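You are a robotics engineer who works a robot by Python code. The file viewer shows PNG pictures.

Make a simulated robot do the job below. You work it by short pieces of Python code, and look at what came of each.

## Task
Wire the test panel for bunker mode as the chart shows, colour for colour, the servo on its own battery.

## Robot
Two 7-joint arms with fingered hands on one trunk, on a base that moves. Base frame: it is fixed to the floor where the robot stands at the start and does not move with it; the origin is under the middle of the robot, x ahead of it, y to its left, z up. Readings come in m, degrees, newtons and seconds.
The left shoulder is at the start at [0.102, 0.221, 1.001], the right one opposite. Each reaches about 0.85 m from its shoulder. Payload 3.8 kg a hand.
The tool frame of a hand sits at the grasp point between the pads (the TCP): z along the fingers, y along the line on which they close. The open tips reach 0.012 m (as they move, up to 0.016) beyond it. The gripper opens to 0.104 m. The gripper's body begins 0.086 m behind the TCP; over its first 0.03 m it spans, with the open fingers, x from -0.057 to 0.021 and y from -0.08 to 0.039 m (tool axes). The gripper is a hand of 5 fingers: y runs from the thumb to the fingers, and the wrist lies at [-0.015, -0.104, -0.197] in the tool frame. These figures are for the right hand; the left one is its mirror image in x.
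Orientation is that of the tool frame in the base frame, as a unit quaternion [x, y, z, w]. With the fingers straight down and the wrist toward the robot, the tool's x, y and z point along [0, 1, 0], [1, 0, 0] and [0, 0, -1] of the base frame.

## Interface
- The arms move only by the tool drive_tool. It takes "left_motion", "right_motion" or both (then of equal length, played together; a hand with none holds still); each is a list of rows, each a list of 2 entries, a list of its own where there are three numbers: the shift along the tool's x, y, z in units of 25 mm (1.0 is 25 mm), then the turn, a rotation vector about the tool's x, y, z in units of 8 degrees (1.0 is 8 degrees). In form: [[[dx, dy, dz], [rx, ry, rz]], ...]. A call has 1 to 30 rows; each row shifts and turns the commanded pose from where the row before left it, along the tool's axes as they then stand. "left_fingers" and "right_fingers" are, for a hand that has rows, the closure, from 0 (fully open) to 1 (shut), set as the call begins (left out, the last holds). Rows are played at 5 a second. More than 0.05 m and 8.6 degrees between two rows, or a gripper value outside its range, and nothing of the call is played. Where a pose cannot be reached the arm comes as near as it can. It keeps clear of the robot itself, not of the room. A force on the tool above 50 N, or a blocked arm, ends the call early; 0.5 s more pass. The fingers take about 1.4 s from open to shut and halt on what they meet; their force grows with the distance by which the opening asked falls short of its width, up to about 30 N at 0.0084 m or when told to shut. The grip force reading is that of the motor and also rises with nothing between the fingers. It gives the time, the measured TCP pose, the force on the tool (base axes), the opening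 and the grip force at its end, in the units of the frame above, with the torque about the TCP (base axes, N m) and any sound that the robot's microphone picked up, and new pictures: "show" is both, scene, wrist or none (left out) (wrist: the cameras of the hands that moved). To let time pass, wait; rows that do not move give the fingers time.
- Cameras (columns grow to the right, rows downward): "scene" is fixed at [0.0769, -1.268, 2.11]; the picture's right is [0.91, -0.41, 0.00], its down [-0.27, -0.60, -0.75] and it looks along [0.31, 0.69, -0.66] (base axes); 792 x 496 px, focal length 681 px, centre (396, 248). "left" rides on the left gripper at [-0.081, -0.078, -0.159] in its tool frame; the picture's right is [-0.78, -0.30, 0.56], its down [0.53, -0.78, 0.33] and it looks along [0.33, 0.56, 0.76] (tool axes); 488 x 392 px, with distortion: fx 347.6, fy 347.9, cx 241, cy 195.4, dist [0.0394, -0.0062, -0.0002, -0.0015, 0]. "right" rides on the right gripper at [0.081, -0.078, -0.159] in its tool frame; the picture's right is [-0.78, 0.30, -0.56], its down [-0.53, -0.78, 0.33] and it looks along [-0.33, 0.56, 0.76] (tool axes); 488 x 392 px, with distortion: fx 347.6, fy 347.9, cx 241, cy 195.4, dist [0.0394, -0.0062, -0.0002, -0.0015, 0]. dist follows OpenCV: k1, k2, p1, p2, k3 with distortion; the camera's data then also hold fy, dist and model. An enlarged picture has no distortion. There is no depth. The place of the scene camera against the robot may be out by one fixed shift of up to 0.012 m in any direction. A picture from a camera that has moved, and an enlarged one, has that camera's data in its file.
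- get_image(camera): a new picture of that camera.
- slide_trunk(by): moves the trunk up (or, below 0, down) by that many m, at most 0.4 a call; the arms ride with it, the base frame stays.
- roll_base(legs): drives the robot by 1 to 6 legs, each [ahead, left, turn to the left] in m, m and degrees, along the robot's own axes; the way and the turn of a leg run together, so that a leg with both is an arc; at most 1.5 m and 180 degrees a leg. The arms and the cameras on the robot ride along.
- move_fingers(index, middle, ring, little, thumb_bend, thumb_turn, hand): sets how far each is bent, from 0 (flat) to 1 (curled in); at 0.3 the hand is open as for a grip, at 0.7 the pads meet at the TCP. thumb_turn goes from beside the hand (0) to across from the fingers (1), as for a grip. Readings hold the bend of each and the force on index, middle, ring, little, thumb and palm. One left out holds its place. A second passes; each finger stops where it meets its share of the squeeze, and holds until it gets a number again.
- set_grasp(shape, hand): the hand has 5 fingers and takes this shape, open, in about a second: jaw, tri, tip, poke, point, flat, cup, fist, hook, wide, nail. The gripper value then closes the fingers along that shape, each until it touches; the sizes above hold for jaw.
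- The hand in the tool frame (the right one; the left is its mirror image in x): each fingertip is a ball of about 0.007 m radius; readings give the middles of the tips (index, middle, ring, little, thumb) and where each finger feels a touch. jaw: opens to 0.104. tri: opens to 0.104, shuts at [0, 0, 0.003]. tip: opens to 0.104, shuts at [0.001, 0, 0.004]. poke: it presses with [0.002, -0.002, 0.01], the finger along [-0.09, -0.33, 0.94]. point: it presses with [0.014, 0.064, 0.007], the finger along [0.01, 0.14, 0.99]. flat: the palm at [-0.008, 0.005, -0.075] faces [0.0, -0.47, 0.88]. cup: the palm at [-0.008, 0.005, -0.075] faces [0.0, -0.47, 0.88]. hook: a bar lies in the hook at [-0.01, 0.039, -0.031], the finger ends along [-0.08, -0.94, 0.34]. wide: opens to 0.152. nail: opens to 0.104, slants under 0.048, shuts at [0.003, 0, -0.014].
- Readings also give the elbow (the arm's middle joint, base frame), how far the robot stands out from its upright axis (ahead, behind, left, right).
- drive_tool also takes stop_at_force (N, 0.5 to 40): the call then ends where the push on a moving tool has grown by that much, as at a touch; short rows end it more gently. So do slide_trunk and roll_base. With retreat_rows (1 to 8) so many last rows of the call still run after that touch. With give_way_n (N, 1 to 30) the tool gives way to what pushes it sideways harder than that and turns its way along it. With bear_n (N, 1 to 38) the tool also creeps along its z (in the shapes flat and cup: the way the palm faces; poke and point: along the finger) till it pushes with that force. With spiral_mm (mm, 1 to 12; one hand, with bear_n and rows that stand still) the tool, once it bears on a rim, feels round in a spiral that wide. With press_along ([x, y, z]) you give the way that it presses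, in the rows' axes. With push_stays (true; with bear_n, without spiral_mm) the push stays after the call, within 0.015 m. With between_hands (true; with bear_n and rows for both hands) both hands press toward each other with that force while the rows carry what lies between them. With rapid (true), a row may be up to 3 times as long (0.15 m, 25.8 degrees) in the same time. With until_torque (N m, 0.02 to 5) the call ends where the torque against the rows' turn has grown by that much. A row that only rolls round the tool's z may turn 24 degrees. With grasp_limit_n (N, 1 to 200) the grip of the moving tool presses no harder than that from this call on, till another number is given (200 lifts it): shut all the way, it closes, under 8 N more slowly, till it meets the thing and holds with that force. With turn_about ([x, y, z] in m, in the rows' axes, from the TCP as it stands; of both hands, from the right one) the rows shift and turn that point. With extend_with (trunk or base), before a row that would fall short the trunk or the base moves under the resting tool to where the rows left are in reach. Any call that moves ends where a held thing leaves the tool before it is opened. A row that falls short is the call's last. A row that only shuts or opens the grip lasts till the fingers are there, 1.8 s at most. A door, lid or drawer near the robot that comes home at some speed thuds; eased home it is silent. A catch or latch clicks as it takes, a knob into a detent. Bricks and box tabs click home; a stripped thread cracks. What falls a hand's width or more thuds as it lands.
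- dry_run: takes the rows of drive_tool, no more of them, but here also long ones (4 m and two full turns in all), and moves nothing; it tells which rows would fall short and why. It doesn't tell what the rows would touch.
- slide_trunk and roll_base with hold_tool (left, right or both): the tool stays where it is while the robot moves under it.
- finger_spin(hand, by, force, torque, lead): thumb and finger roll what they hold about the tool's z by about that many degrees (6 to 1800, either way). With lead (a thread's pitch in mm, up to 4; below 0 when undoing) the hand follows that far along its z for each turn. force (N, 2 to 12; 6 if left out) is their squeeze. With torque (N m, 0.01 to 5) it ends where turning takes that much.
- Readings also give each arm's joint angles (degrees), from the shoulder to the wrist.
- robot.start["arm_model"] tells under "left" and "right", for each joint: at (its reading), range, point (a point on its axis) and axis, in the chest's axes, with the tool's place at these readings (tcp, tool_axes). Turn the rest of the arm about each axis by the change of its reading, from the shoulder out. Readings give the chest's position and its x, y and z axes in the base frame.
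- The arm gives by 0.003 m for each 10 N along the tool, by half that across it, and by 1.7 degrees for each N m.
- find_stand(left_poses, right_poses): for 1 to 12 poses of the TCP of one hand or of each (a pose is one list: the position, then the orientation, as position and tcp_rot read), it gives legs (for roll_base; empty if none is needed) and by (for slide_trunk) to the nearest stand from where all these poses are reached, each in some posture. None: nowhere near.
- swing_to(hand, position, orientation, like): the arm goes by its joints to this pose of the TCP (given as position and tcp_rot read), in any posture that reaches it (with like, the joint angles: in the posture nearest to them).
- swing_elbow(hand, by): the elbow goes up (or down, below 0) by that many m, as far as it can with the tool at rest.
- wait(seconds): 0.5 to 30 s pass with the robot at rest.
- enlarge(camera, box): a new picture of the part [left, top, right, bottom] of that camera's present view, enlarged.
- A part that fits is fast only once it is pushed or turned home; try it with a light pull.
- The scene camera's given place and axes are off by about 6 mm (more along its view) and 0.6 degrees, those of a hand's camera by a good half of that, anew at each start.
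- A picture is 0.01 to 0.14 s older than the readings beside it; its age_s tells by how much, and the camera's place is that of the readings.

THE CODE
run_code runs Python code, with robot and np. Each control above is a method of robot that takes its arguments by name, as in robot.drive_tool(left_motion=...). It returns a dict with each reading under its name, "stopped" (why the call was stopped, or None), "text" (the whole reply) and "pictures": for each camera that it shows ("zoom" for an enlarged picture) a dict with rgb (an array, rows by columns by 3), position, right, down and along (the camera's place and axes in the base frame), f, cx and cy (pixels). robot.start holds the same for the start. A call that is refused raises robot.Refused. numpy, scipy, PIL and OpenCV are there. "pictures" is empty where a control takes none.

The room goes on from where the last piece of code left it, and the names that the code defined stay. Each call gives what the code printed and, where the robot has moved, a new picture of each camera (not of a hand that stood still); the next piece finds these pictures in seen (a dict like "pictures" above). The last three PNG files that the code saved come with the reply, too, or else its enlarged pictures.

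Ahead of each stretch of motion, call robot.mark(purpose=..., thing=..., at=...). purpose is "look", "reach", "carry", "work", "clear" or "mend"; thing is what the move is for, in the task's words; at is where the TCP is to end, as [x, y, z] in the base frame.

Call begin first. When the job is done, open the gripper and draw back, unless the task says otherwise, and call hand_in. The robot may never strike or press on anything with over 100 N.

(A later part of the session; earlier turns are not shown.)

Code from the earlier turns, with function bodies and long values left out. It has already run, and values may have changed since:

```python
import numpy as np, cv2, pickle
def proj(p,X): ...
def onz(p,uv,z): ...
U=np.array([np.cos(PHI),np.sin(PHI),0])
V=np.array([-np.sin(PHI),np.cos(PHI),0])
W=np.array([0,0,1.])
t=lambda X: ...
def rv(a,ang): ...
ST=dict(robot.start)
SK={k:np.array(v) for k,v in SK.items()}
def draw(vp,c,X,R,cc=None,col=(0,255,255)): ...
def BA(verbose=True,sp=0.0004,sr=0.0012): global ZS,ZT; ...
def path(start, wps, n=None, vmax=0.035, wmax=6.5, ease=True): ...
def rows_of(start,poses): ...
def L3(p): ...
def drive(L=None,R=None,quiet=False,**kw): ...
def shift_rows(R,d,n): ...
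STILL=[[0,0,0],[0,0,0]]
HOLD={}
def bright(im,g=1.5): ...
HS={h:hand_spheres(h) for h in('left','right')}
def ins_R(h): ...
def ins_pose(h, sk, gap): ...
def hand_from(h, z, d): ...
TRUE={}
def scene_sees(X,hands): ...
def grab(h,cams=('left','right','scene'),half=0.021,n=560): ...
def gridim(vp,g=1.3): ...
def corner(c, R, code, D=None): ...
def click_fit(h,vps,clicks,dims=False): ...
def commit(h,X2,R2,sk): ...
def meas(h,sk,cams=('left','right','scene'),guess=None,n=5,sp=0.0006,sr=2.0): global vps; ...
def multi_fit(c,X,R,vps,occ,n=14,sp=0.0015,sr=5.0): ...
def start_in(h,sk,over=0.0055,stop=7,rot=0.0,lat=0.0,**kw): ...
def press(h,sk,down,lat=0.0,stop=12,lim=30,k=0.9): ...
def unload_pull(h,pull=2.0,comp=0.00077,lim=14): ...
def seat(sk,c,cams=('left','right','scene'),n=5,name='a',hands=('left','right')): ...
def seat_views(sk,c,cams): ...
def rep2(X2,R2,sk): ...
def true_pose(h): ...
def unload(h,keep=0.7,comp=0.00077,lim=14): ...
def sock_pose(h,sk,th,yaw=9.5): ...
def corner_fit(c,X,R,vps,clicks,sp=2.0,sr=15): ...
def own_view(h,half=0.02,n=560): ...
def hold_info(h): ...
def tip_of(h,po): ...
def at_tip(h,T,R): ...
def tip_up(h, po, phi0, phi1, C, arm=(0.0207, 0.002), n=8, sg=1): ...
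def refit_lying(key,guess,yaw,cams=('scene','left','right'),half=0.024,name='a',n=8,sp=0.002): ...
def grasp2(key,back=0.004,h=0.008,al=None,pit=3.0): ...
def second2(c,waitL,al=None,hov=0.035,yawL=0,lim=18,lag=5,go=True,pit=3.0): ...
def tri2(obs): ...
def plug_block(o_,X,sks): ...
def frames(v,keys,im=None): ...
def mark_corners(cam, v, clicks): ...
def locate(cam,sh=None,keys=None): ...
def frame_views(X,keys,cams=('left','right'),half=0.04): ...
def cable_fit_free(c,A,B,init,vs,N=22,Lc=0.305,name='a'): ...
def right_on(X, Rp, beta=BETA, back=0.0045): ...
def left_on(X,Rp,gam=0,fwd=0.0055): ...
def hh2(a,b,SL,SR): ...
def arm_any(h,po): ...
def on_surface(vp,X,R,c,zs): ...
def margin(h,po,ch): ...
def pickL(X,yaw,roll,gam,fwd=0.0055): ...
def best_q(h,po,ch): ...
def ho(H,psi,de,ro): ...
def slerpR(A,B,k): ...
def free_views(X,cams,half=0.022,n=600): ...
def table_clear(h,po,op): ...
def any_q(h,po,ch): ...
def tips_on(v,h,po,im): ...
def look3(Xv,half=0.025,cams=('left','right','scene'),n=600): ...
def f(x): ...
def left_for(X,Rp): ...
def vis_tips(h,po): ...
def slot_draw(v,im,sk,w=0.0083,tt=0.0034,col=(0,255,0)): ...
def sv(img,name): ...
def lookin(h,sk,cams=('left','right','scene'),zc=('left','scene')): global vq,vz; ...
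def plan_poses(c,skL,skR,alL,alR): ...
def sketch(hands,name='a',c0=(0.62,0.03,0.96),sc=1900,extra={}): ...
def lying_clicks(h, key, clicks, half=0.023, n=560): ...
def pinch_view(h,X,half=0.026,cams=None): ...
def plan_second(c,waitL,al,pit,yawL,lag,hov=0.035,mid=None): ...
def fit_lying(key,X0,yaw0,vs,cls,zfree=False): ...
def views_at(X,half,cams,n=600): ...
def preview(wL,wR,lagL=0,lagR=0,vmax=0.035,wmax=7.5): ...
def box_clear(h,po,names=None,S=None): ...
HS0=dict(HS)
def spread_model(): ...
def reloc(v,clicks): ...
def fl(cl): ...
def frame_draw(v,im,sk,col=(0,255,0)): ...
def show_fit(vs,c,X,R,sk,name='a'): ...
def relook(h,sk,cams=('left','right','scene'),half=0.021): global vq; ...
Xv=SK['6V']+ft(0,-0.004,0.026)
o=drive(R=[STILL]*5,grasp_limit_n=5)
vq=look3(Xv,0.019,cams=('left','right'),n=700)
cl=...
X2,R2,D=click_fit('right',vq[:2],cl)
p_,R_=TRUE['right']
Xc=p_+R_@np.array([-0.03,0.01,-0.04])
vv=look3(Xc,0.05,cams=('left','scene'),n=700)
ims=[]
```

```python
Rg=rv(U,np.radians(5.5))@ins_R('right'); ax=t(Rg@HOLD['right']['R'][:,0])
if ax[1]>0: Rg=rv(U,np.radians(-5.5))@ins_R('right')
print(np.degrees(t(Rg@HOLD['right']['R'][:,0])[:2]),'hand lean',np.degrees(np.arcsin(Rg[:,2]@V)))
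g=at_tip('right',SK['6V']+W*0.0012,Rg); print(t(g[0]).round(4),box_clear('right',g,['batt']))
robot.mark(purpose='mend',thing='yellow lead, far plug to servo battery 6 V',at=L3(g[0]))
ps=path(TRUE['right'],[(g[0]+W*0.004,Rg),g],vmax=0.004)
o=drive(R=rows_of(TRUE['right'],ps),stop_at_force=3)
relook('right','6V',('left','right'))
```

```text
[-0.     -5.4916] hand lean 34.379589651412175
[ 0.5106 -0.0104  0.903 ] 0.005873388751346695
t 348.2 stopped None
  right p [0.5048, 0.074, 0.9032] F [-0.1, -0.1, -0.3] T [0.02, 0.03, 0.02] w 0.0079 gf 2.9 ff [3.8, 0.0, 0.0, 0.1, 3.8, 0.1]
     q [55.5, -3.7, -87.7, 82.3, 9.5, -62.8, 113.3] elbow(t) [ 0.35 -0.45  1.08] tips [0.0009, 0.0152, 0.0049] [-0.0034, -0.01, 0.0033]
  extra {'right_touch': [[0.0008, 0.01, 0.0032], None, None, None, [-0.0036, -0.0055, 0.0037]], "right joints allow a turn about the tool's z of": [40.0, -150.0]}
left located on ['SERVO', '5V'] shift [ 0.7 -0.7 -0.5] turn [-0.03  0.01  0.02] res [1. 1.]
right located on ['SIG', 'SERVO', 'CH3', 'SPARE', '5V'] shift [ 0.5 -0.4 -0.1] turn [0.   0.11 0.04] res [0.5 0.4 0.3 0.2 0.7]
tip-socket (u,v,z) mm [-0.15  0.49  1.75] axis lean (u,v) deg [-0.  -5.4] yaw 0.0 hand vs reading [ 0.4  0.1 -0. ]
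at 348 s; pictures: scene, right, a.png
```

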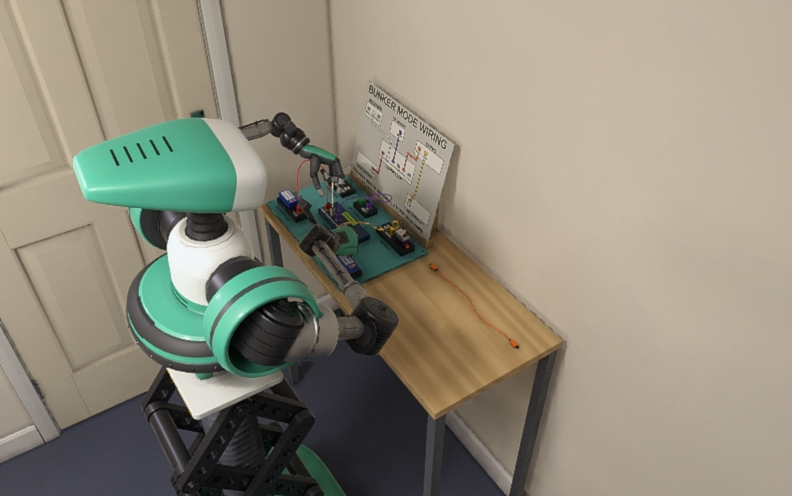

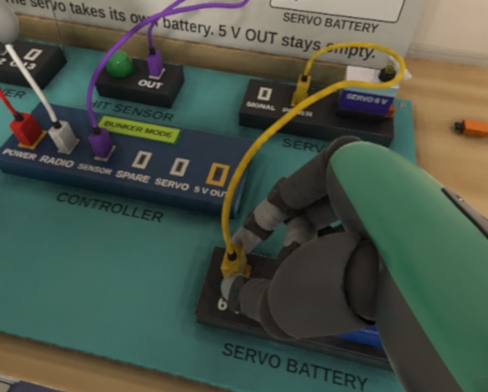

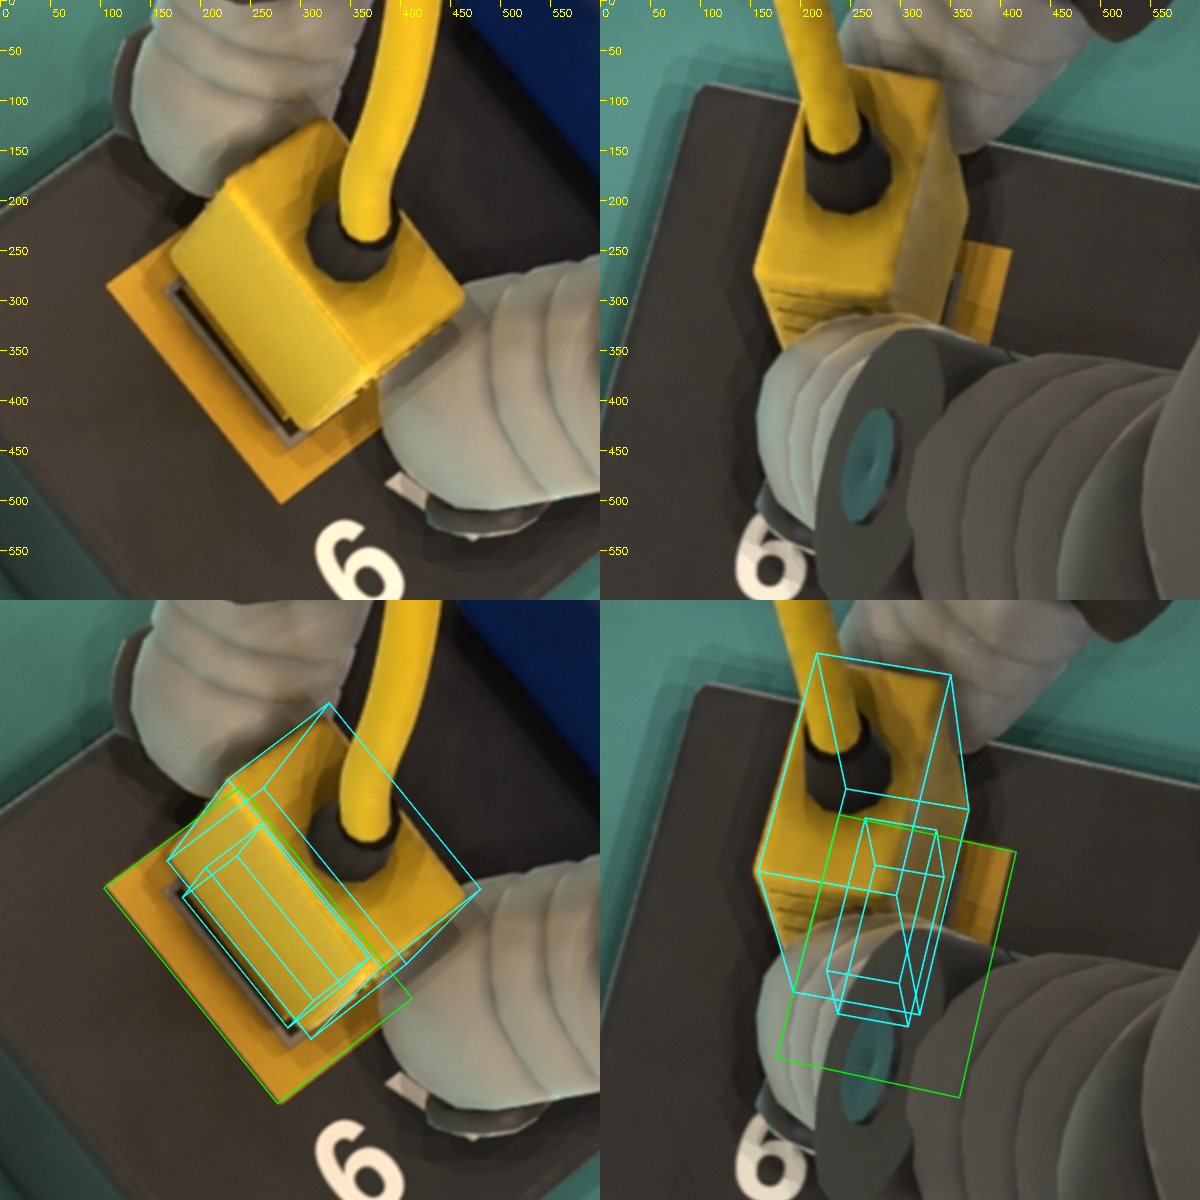

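```python
cl=fl([{'T++':(222,184),'T+-':(323,114),'T--':(468,298),'T-+':(368,378),'B++':(167,254),'B-+':(305,435),'N-+':(287,421)},{'T+-':(342,78),'T--':(291,288),'T-+':(153,270),'B+-':(370,210)}])
X2,R2,D=click_fit('right',vq[:2],cl); commit('right',X2,R2,'6V'); hold_info('right')
e=tip_of('right',TRUE['right'])-SK['6V']; Rt=TRUE['right'][1]
rows=shift_rows(Rt,np.array([-e[0],-e[1],-0.0005]),2)+[STILL]+shift_rows(Rt,-W*0.0085-V*0.0008,7)
robot.mark(purpose='work',thing='yellow lead, far plug into servo battery 6 V',at=L3(TRUE['right'][0]-W*0.005))
o=drive(R=rows,stop_at_force=4,grasp_limit_n=7)
relook('right','6V',('left','right'))
```

```text
click rms mm 0.18 
tip-socket (u,v,z) mm [0.27 0.01 1.34] axis lean (u,v) deg [ 0.6 -7.5] yaw -0.9 hand vs reading [ 0.4  0.1 -0. ]
right axis from tool z -42.1 deg, toward y 0.9; width skew x 3.3 z 1.8; pinch in plug (mm) [-4.2 -1.1  1.6]
t 350.3 stopped stopped in row 8 (right hand): the force on the tool changed by as much as was asked; the commanded pose now lies on the row's line, as far along as the tool got
  right p [0.5043, 0.074, 0.901] F [-0.7, -0.1, 0.8] T [-0.02, 0.03, -0.01] w 0.0087 gf 6.4 ff [6.2, 0.0, 0.0, 0.0, 7.0, 0.0]
     q [55.2, -3.8, -87.7, 81.9, 9.2, -62.6, 113.3] elbow(t) [ 0.35 -0.45  1.07] tips [0.0023, 0.0142, 0.0045] [-0.0051, -0.0109, 0.0035]
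  extra {'right_touch': [[0.0009, 0.01, 0.0046], None, None, None, [-0.004, -0.006, 0.0031]], "right joints allow a turn about the tool's z of": [40.0, -140.0], 'stopped in row 8 (right hand)': "the force on the tool changed by as much as was asked; the commanded pose now lies on the row's line, as far along as the tool got"}
left located on ['SERVO', '5V'] shift [ 0.7 -0.7 -0.2] turn [-0.04  0.01  0.02] res [0.8 0.8]
right located on ['SIG', 'SERVO', 'CH3', 'SPARE', '5V'] shift [ 0.7  1.2 -0.4] turn [0.04 0.01 0.06] res [0.1 0.4 0.2 0.  0.8]
tip-socket (u,v,z) mm [-0.03  0.15 -1.06] axis lean (u,v) deg [ 0.6 -7.5] yaw -0.9 hand vs reading [ 0.6  1.  -0.3]
at 350 s; pictures: scene, a.png
```

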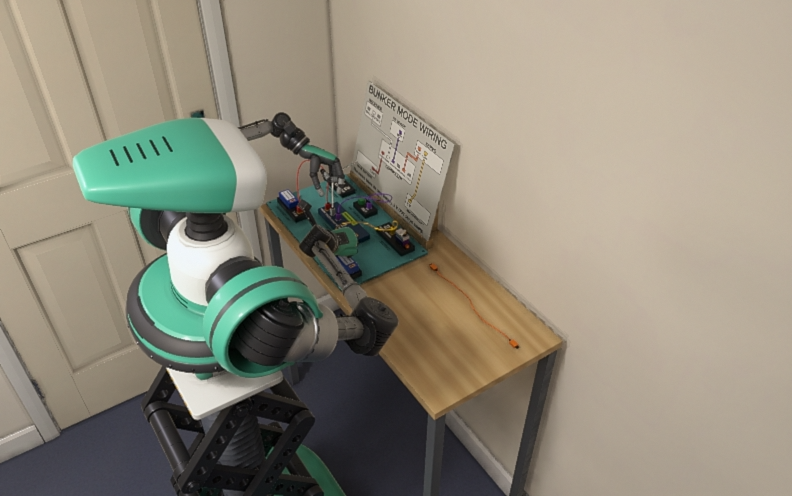

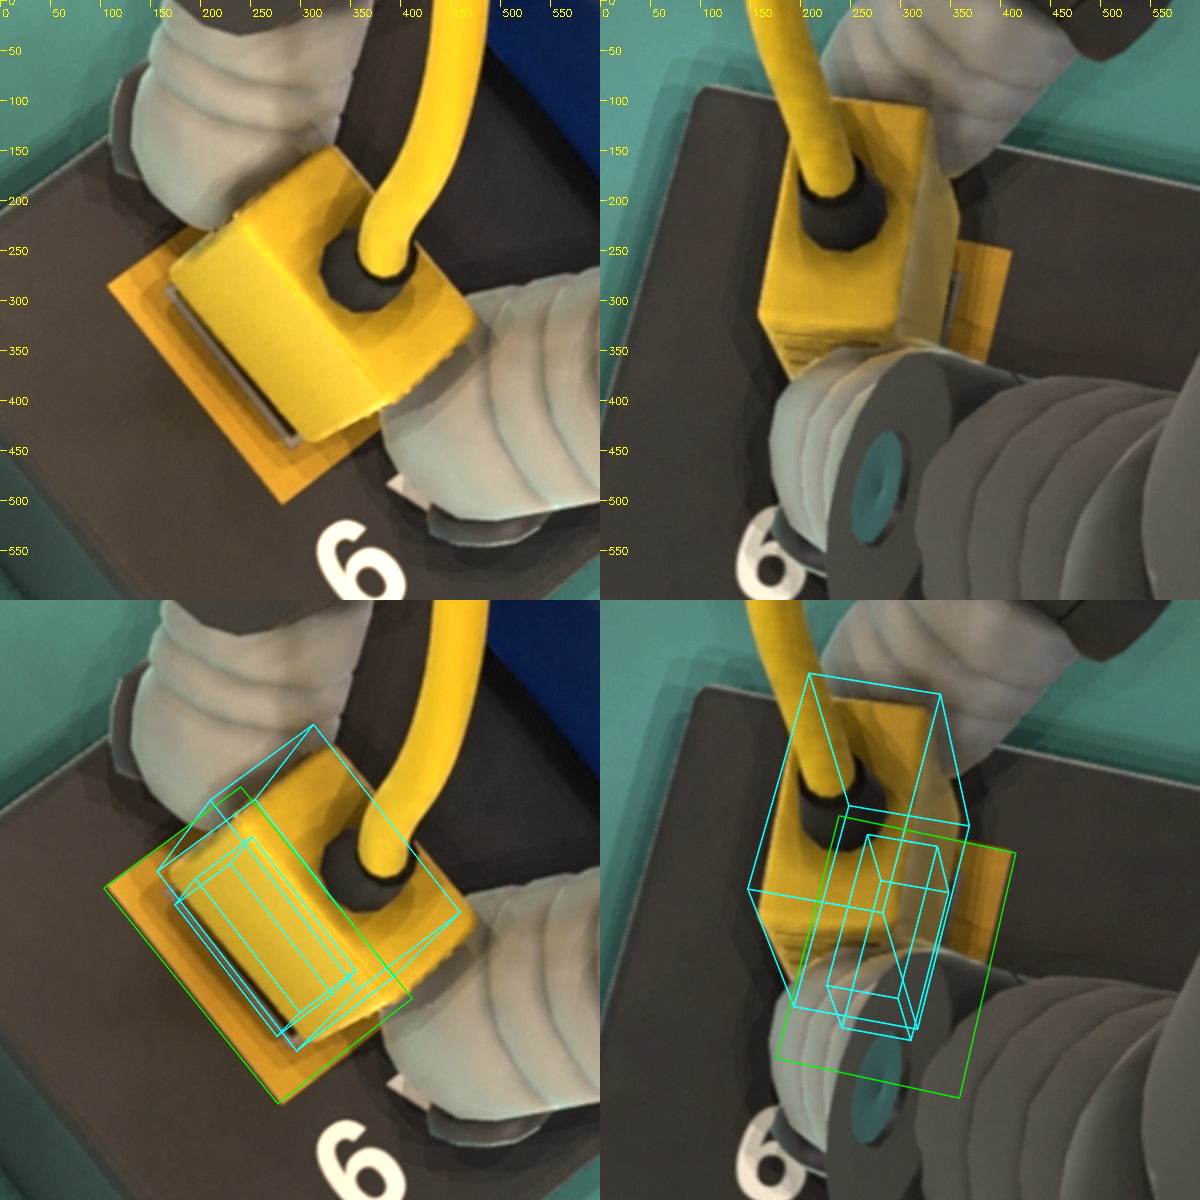

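```python
cl=fl([{'T++':(238,218),'T+-':(334,144),'T--':(479,322),'T-+':(393,402),'B++':(167,269),'B-+':(313,444)},{'T+-':(328,106),'T--':(295,333),'T-+':(157,315),'B+-':(362,215)}])
X2,R2,D=click_fit('right',vq[:2],cl); commit('right',X2,R2,'6V'); hold_info('right')
for i in (0,4): print('tip in plug',(HOLD['right']['R'].T@(np.array(ST['right_fingertips'][i])-HOLD['right']['p'])*1e3).round(1))
for code in ('N++','N+-','N-+','N--'): print(code,(t(X2+R2@corner('yellow',R2,code)-SK['6V'])*1e3).round(1))
show_fit(vq[:2],'yellow',X2,R2,'6V')
```

```text
click rms mm 0.15 
tip-socket (u,v,z) mm [0.51 0.01 0.16] axis lean (u,v) deg [ 5.6 -7.1] yaw 3.4 hand vs reading [ 0.6  1.  -0.3]
right axis from tool z -41.3 deg, toward y 5.8; width skew x 9.3 z 0.5; pinch in plug (mm) [-3.1  0.1  1.1]
tip in plug [-2.4 15.4  0.8]
tip in plug [ -0.9 -10.5   3.7]
N++ [6.3 2.9 0.4]
N+- [ 6.6 -2.2  1. ]
N-+ [-5.6  2.2 -0.7]
N-- [-5.3 -2.9 -0.1]
at 350 s; pictures: a.png
```

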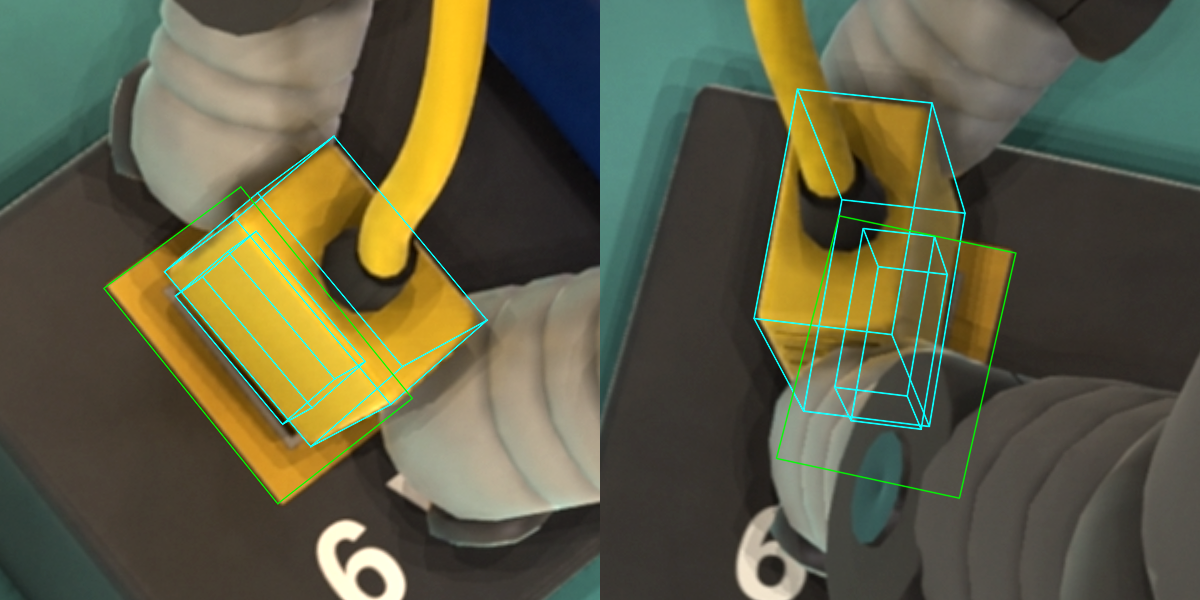

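```python
Rt=TRUE['right'][1]
rows=shift_rows(Rt,-W*0.0015-V*0.0028+U*0.0008,4)+[STILL]
o=drive(R=rows,grasp_limit_n=4)
relook('right','6V',('left','right'))
```

```text
t 351.7 stopped None
  right p [0.5066, 0.071, 0.9007] F [-2.1, 0.6, 1.7] T [0.0, 0.02, 0.01] w 0.0087 gf 4.2 ff [4.4, 0.0, 0.0, 0.1, 5.6, 0.0]
     q [55.1, -3.1, -87.6, 82.6, 9.1, -62.3, 113.2] elbow(t) [ 0.35 -0.45  1.08] tips [0.0012, 0.0148, 0.004] [-0.0034, -0.011, 0.0043]
  extra {'right_touch': [[0.0009, 0.0107, 0.0041], None, None, None, [-0.0029, -0.0056, 0.0041]], "right joints allow a turn about the tool's z of": [40.0, -140.0]}
left located on ['SERVO', '5V'] shift [ 0.7 -0.6 -0.3] turn [-0.03  0.01  0.02] res [0.8 0.8]
right located on ['SIG', 'SERVO', 'CH3', 'SPARE', '5V'] shift [ 0.3 -0.1 -0.2] turn [-0.01 -0.01 -0.04] res [0.2 0.4 0.2 0.2 0.7]
tip-socket (u,v,z) mm [ 1.78 -3.75 -0.25] axis lean (u,v) deg [ 5.6 -7. ] yaw 3.4 hand vs reading [ 0.3 -0.  -0.1]
at 352 s; pictures: scene, right, a.png
```

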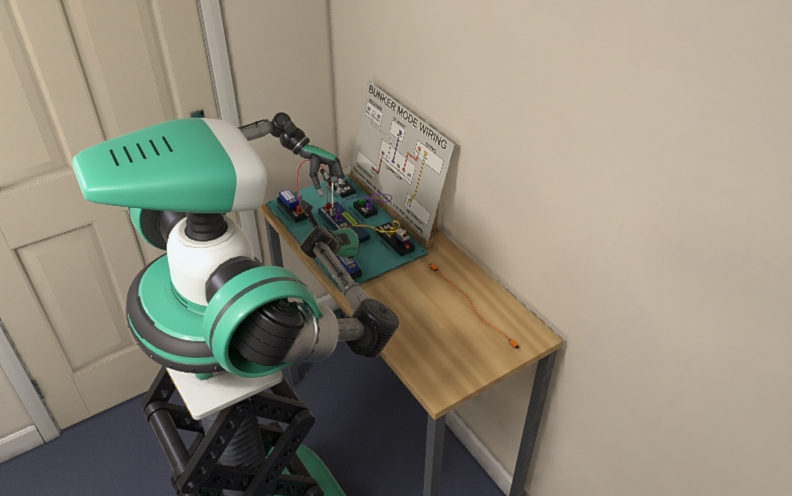

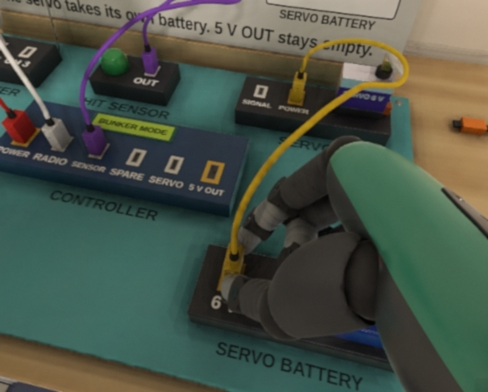

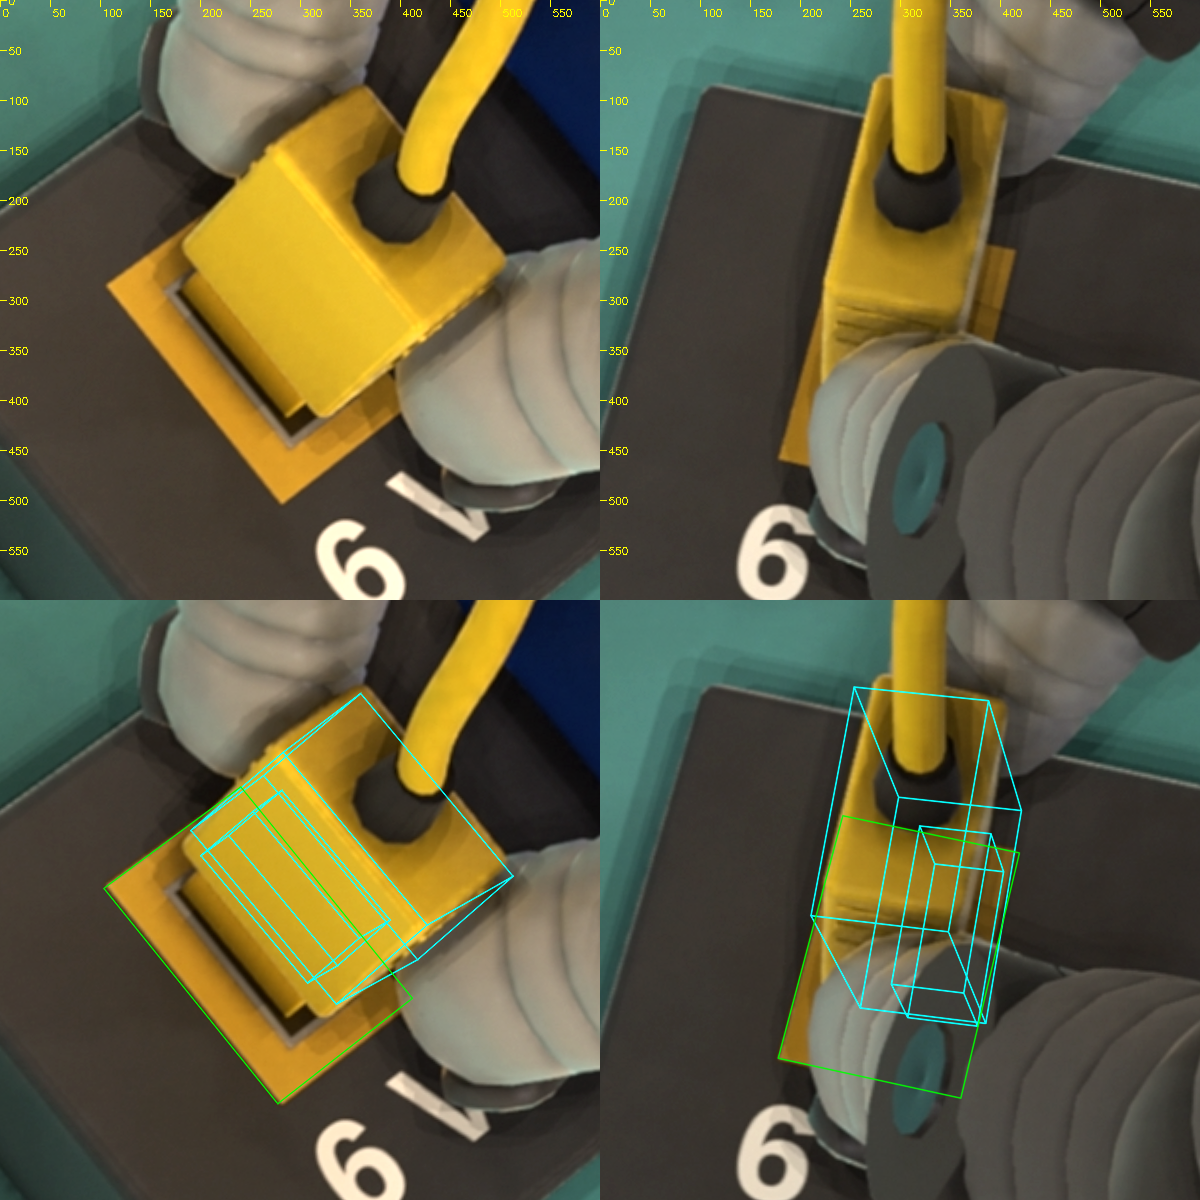

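```python
cl=fl([{'T++':(268,148),'T+-':(364,84),'T--':(508,259),'T-+':(421,332),'B++':(180,246),'B-+':(319,420),'N++':(184,285),'N-+':(290,417)},{'T++':(276,75),'T+-':(408,103),'T--':(363,306),'T-+':(224,287)}])
X2,R2,D=click_fit('right',vq[:2],cl); commit('right',X2,R2,'6V'); hold_info('right')
for i in (0,4): print('tip in plug',(HOLD['right']['R'].T@(np.array(ST['right_fingertips'][i])-HOLD['right']['p'])*1e3).round(1))
for code in ('N++','N+-','N-+','N--'): print(code,(t(X2+R2@corner('yellow',R2,code)-SK['6V'])*1e3).round(1))
vz=look3(SK['6V']+W*0.002,0.011,cams=('left',),n=800)
for uv in [(184,285),(290,417)]: print([ (t(onz(vq[0],np.array(uv,float),ZS+dz)-SK['6V'])*1e3).round(2) for dz in (0,0.001)])
for uv in [(178,289),(291,434)]: print('slot',(t(onz(vq[0],np.array(uv,float),ZS)-SK['6V'])*1e3).round(2))
sv(np.hstack([gridim(vz[0],1.4),slot_draw(vz[0],bright(draw(vz[0],'yellow',X2,R2),1.3),'6V',0.0125,0.0057)]),'a')
```

```text
click rms mm 0.22 
tip-socket (u,v,z) mm [ 0.56 -0.73 -0.1 ] axis lean (u,v) deg [0.8 1. ] yaw 0.8 hand vs reading [ 0.3 -0.  -0.1]
right axis from tool z -33.6 deg, toward y 0.4; width skew x 4.7 z 2.6; pinch in plug (mm) [-2.9 -0.4  1.2]
tip in plug [-3.1 15.4  1.5]
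tip in plug [ -0.5 -10.6   2.7]
N++ [6.5 2.  0. ]
N+- [ 6.6 -3.2 -0.1]
N-+ [-5.5  1.8 -0.1]
N-- [-5.4 -3.4 -0.2]
left located on ['SERVO', '5V'] shift [ 0.7 -0.6 -0.3] turn [-0.03  0.01  0.02] res [0.7 0.7]
[array([6.65, 1.7 , 0.  ]), array([6.56, 2.15, 1.  ])]
[array([-5.54,  1.74,  0.  ]), array([-5.59,  2.19,  1.  ])]
slot [ 6.68  2.26 -0.  ]
slot [-6.55  2.52  0.  ]
at 352 s; pictures: a.png
```

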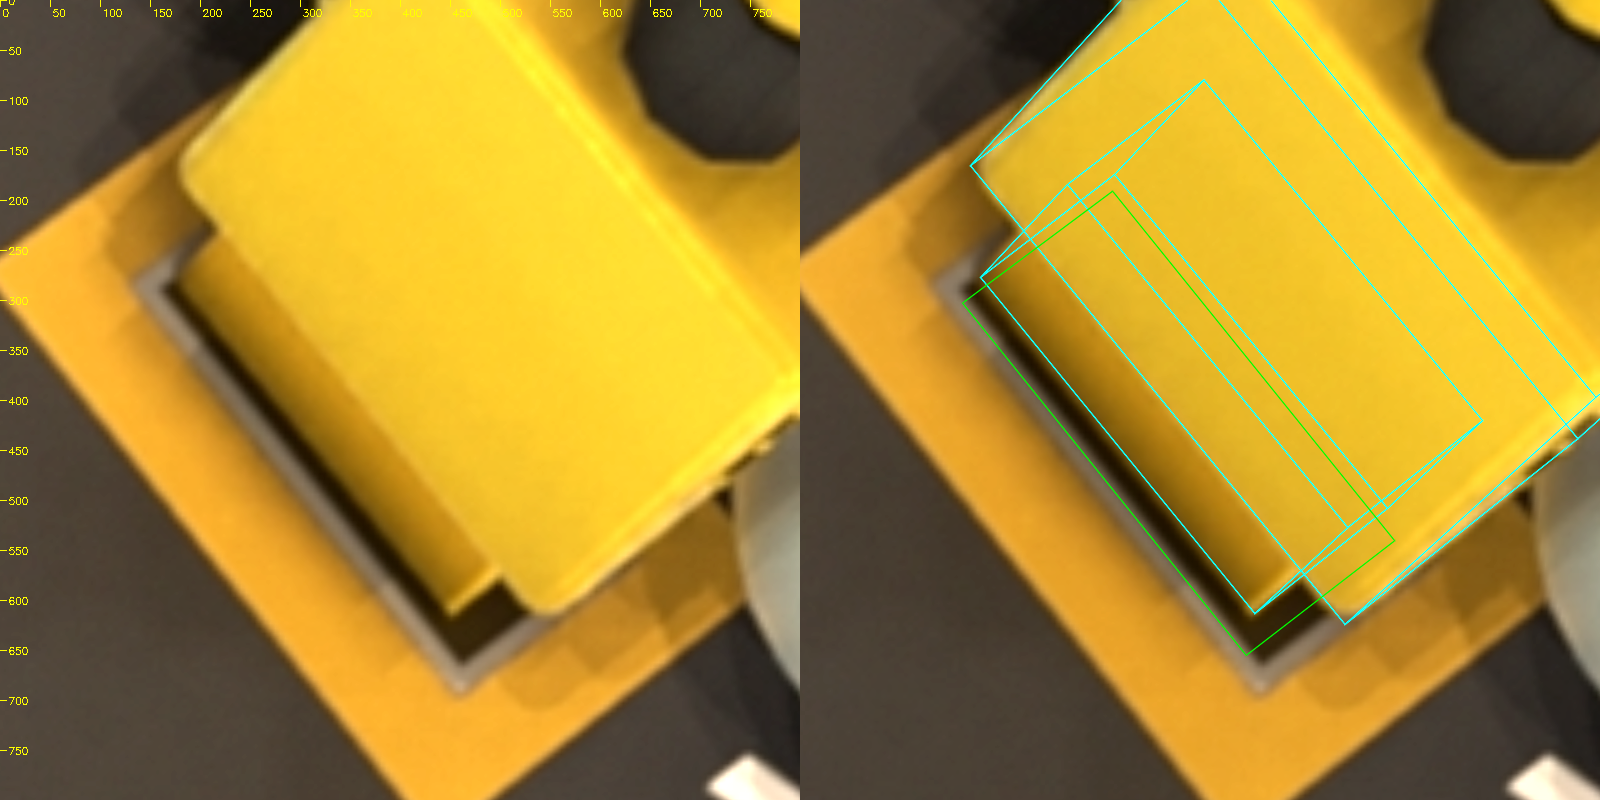

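```python
Rt=TRUE['right'][1]
rows=shift_rows(Rt,W*0.0008-U*0.0013+V*0.0004,2)+[STILL]+shift_rows(Rt,-W*0.007,7)
o=drive(R=rows,stop_at_force=4.5)
relook('right','6V',('left','right'))
```

```text
t 354.0 stopped None
  right p [0.5048, 0.0721, 0.8967] F [-1.2, -1.0, 6.5] T [0.03, -0.05, 0.03] w 0.0087 gf 3.5 ff [5.7, 0.0, 0.0, 0.0, 6.0, 0.1]
     q [54.6, -3.3, -87.8, 82.1, 8.4, -62.0, 113.5] elbow(t) [ 0.35 -0.45  1.07] tips [0.0012, 0.0148, 0.004] [-0.0036, -0.0112, 0.0046]
  extra {'right_touch': [[0.0004, 0.0108, 0.0041], None, None, None, [-0.003, -0.0064, 0.0031]], "right joints allow a turn about the tool's z of": [40.0, -140.0]}
left located on ['SERVO', '5V'] shift [-0.4 -1.1 -0.3] turn [-0.01 -0.03  0.04] res [0.8 0.7]
right located on ['SIG', 'SERVO', 'CH3', 'SPARE', '5V'] shift [-0.7  0.  -0.8] turn [-0.    0.05  0.01] res [0.2 0.5 0.2 0.3 0.5]
tip-socket (u,v,z) mm [-1.24  0.36 -3.85] axis lean (u,v) deg [0.9 1.1] yaw 0.7 hand vs reading [-0.5  0.  -0.4]
at 354 s; pictures: scene, right, a.png
```

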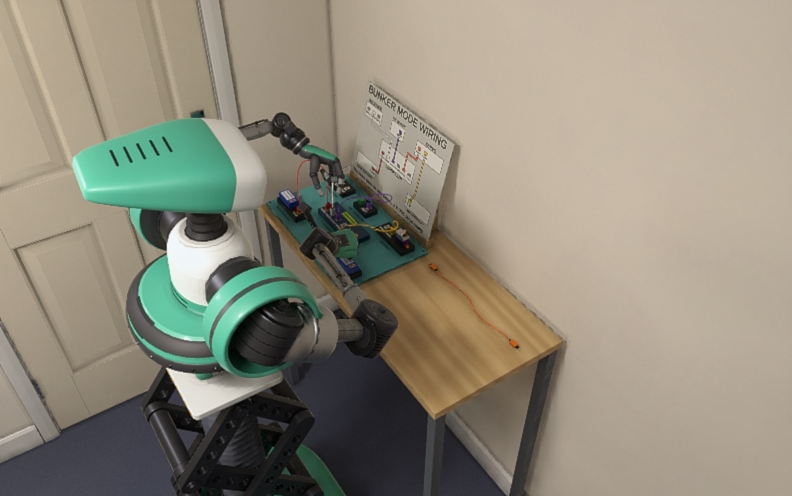

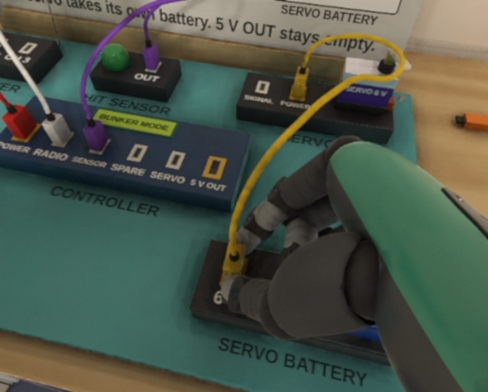

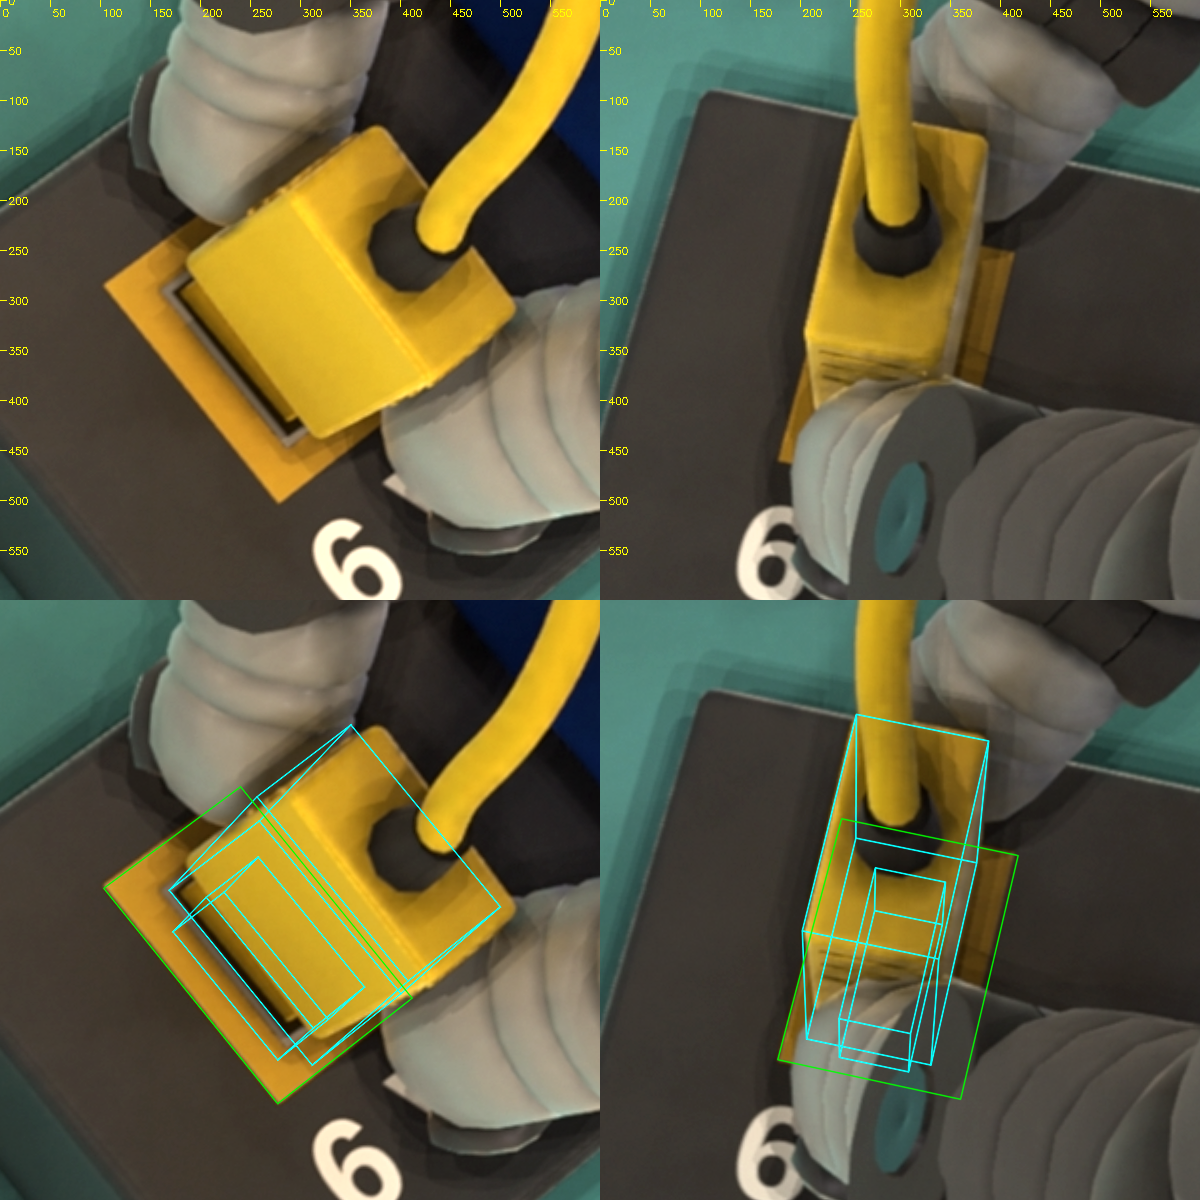

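```python
Rt=TRUE['right'][1]
robot.mark(purpose='mend',thing='yellow lead, far plug',at=L3(TRUE['right'][0]+W*0.004))
o=drive(R=shift_rows(Rt,W*0.0075,3)+[STILL])
relook('right','6V',('left','right'))
```

```text
t 355.1 stopped None
  right p [0.5053, 0.0715, 0.9009] F [0.1, 0.0, 0.9] T [-0.04, -0.01, -0.02] w 0.0087 gf 2.8 ff [4.0, 0.1, 0.0, 0.1, 4.0, 0.1]
     q [54.8, -3.3, -87.3, 82.5, 8.9, -62.7, 112.9] elbow(t) [ 0.35 -0.45  1.08] tips [0.0013, 0.0157, 0.0056] [-0.0024, -0.0118, 0.003]
  extra {'right_touch': [[0.0002, 0.0099, 0.004], None, None, None, [-0.0018, -0.0051, 0.0027]], "right joints allow a turn about the tool's z of": [40.0, -150.0]}
left located on ['SERVO', '5V'] shift [ 0.2 -0.9 -0.5] turn [-0.02 -0.01  0.03] res [1.  0.9]
right located on ['SIG', 'SERVO', 'CH3', 'SPARE', '5V'] shift [-0.5 -1.1 -0.2] turn [ 0.01 -0.01  0.06] res [0.1 0.5 0.1 0.2 0.6]
tip-socket (u,v,z) mm [0.21 0.17 0.32] axis lean (u,v) deg [0.8 0.9] yaw 0.7 hand vs reading [-0.1 -0.8 -0.1]
at 355 s; pictures: scene, right, a.png
```

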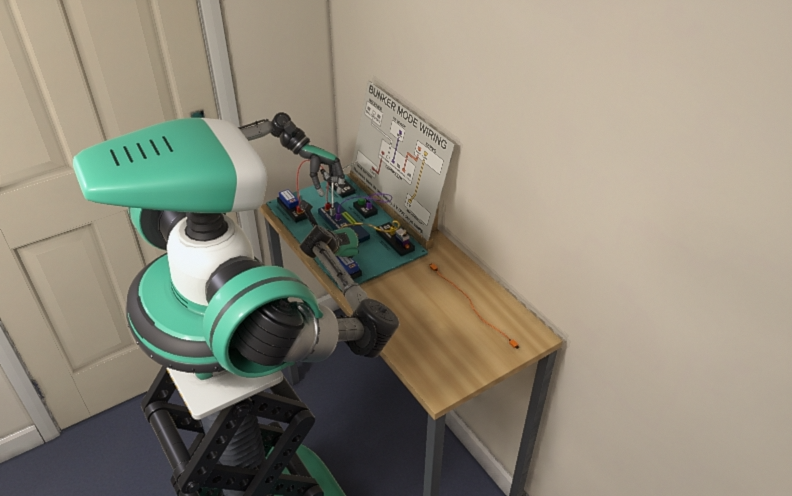

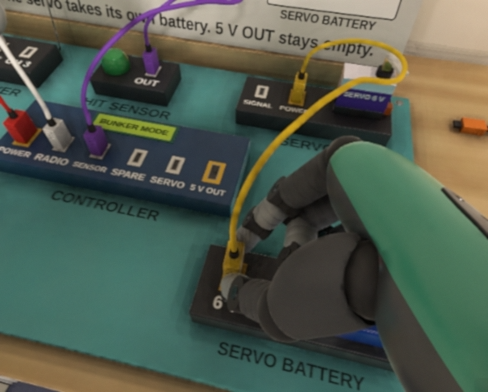

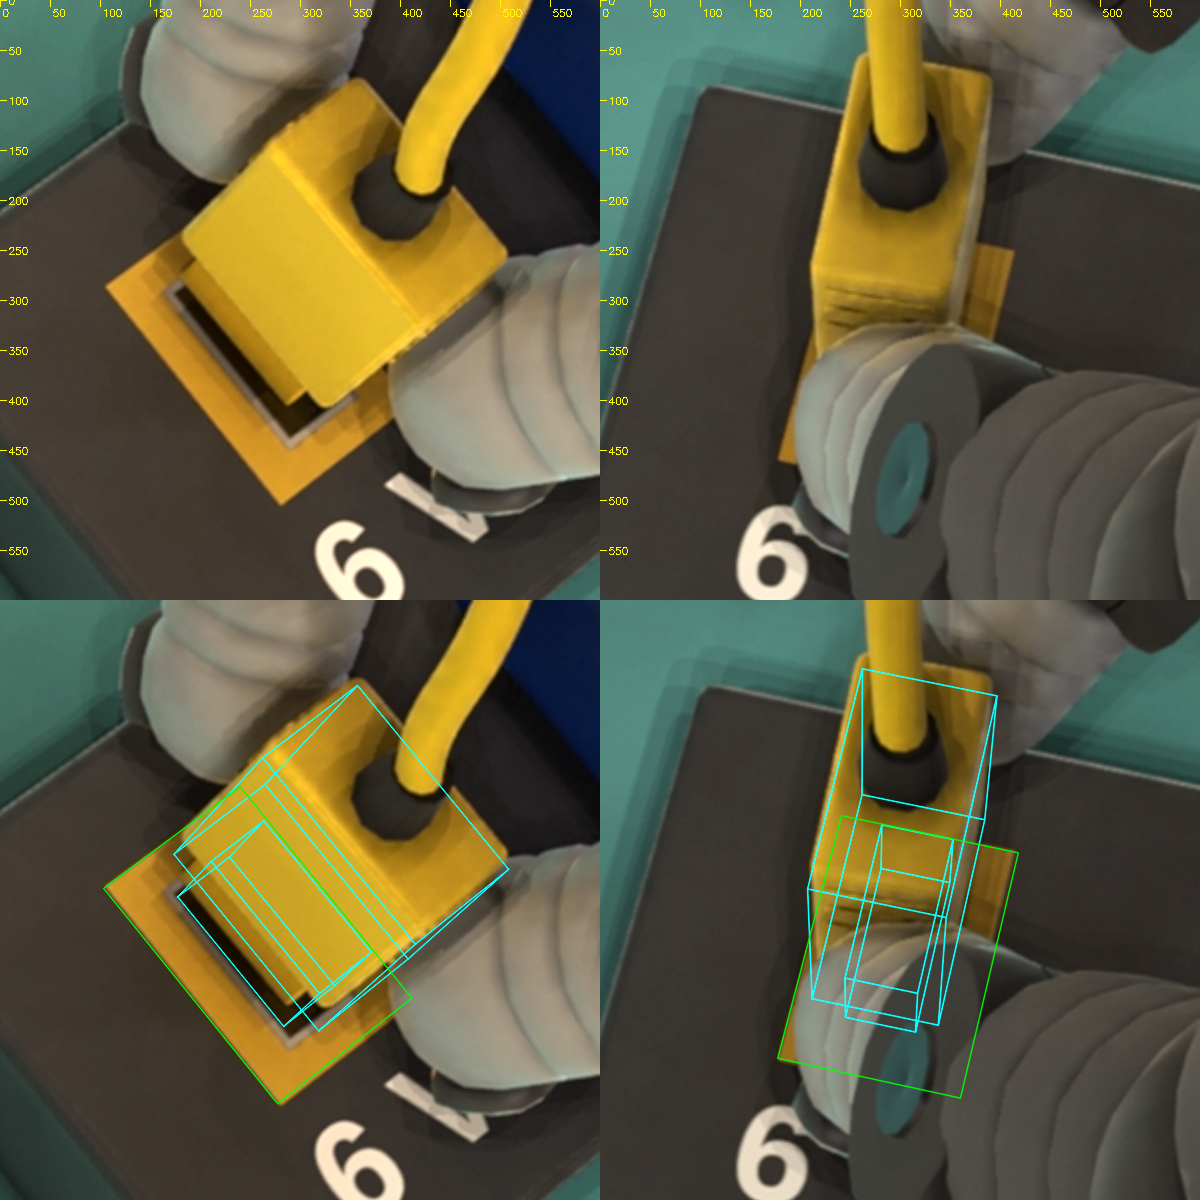

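```python
cl=fl([{'T++':(269,143),'T+-':(360,76),'T--':(510,254),'T-+':(423,331),'B++':(180,236),'B-+':(324,409),'N++':(185,272),'N-+':(291,405)},{'T++':(258,53),'T+-':(392,75),'T--':(351,285),'T-+':(210,263)}])
X2,R2,D=click_fit('right',vq[:2],cl); commit('right',X2,R2,'6V'); hold_info('right')
for i in (0,4): print('tip in plug',(HOLD['right']['R'].T@(np.array(ST['right_fingertips'][i])-HOLD['right']['p'])*1e3).round(1))
robot.mark(purpose='mend',thing='yellow lead, far plug to servo battery 6 V',at=L3(ins_pose('right','6V',0.0008)[0]))
g=ins_pose('right','6V',0.0008); g=(g[0]-U*0.0002,g[1])
o=drive(R=rows_of(TRUE['right'],path(TRUE['right'],[g],n=3,ease=False))+[STILL],quiet=True); print(o['right_ft_force'])
relook('right','6V',('left','right'))
```

```text
click rms mm 0.22 
tip-socket (u,v,z) mm [ 1.06 -0.24  2.64] axis lean (u,v) deg [ 1.7 -0.4] yaw 1.7 hand vs reading [-0.1 -0.8 -0.1]
right axis from tool z -34.8 deg, toward y 1.4; width skew x 5.9 z 2.5; pinch in plug (mm) [-0.6 -1.1  1.2]
tip in plug [ 0.7 15.7  0.8]
tip in plug [  0.  -12.1   2.3]
[-0.1, 0.0, -0.3]
left located on ['SERVO', '5V'] shift [ 0.2 -0.9 -0.5] turn [-0.02 -0.01  0.03] res [1.  0.9]
right located on ['SIG', 'SERVO', 'CH3', 'SPARE', '5V'] shift [-0.4 -0.7 -0.4] turn [-0.03 -0.01 -0.01] res [0.2 0.6 0.2 0.2 0.4]
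tip-socket (u,v,z) mm [-0.5  -0.09  1.67] axis lean (u,v) deg [-0.4 -0.1] yaw 0.3 hand vs reading [-0.1 -1.  -0.1]
at 356 s; pictures: scene, a.png
```

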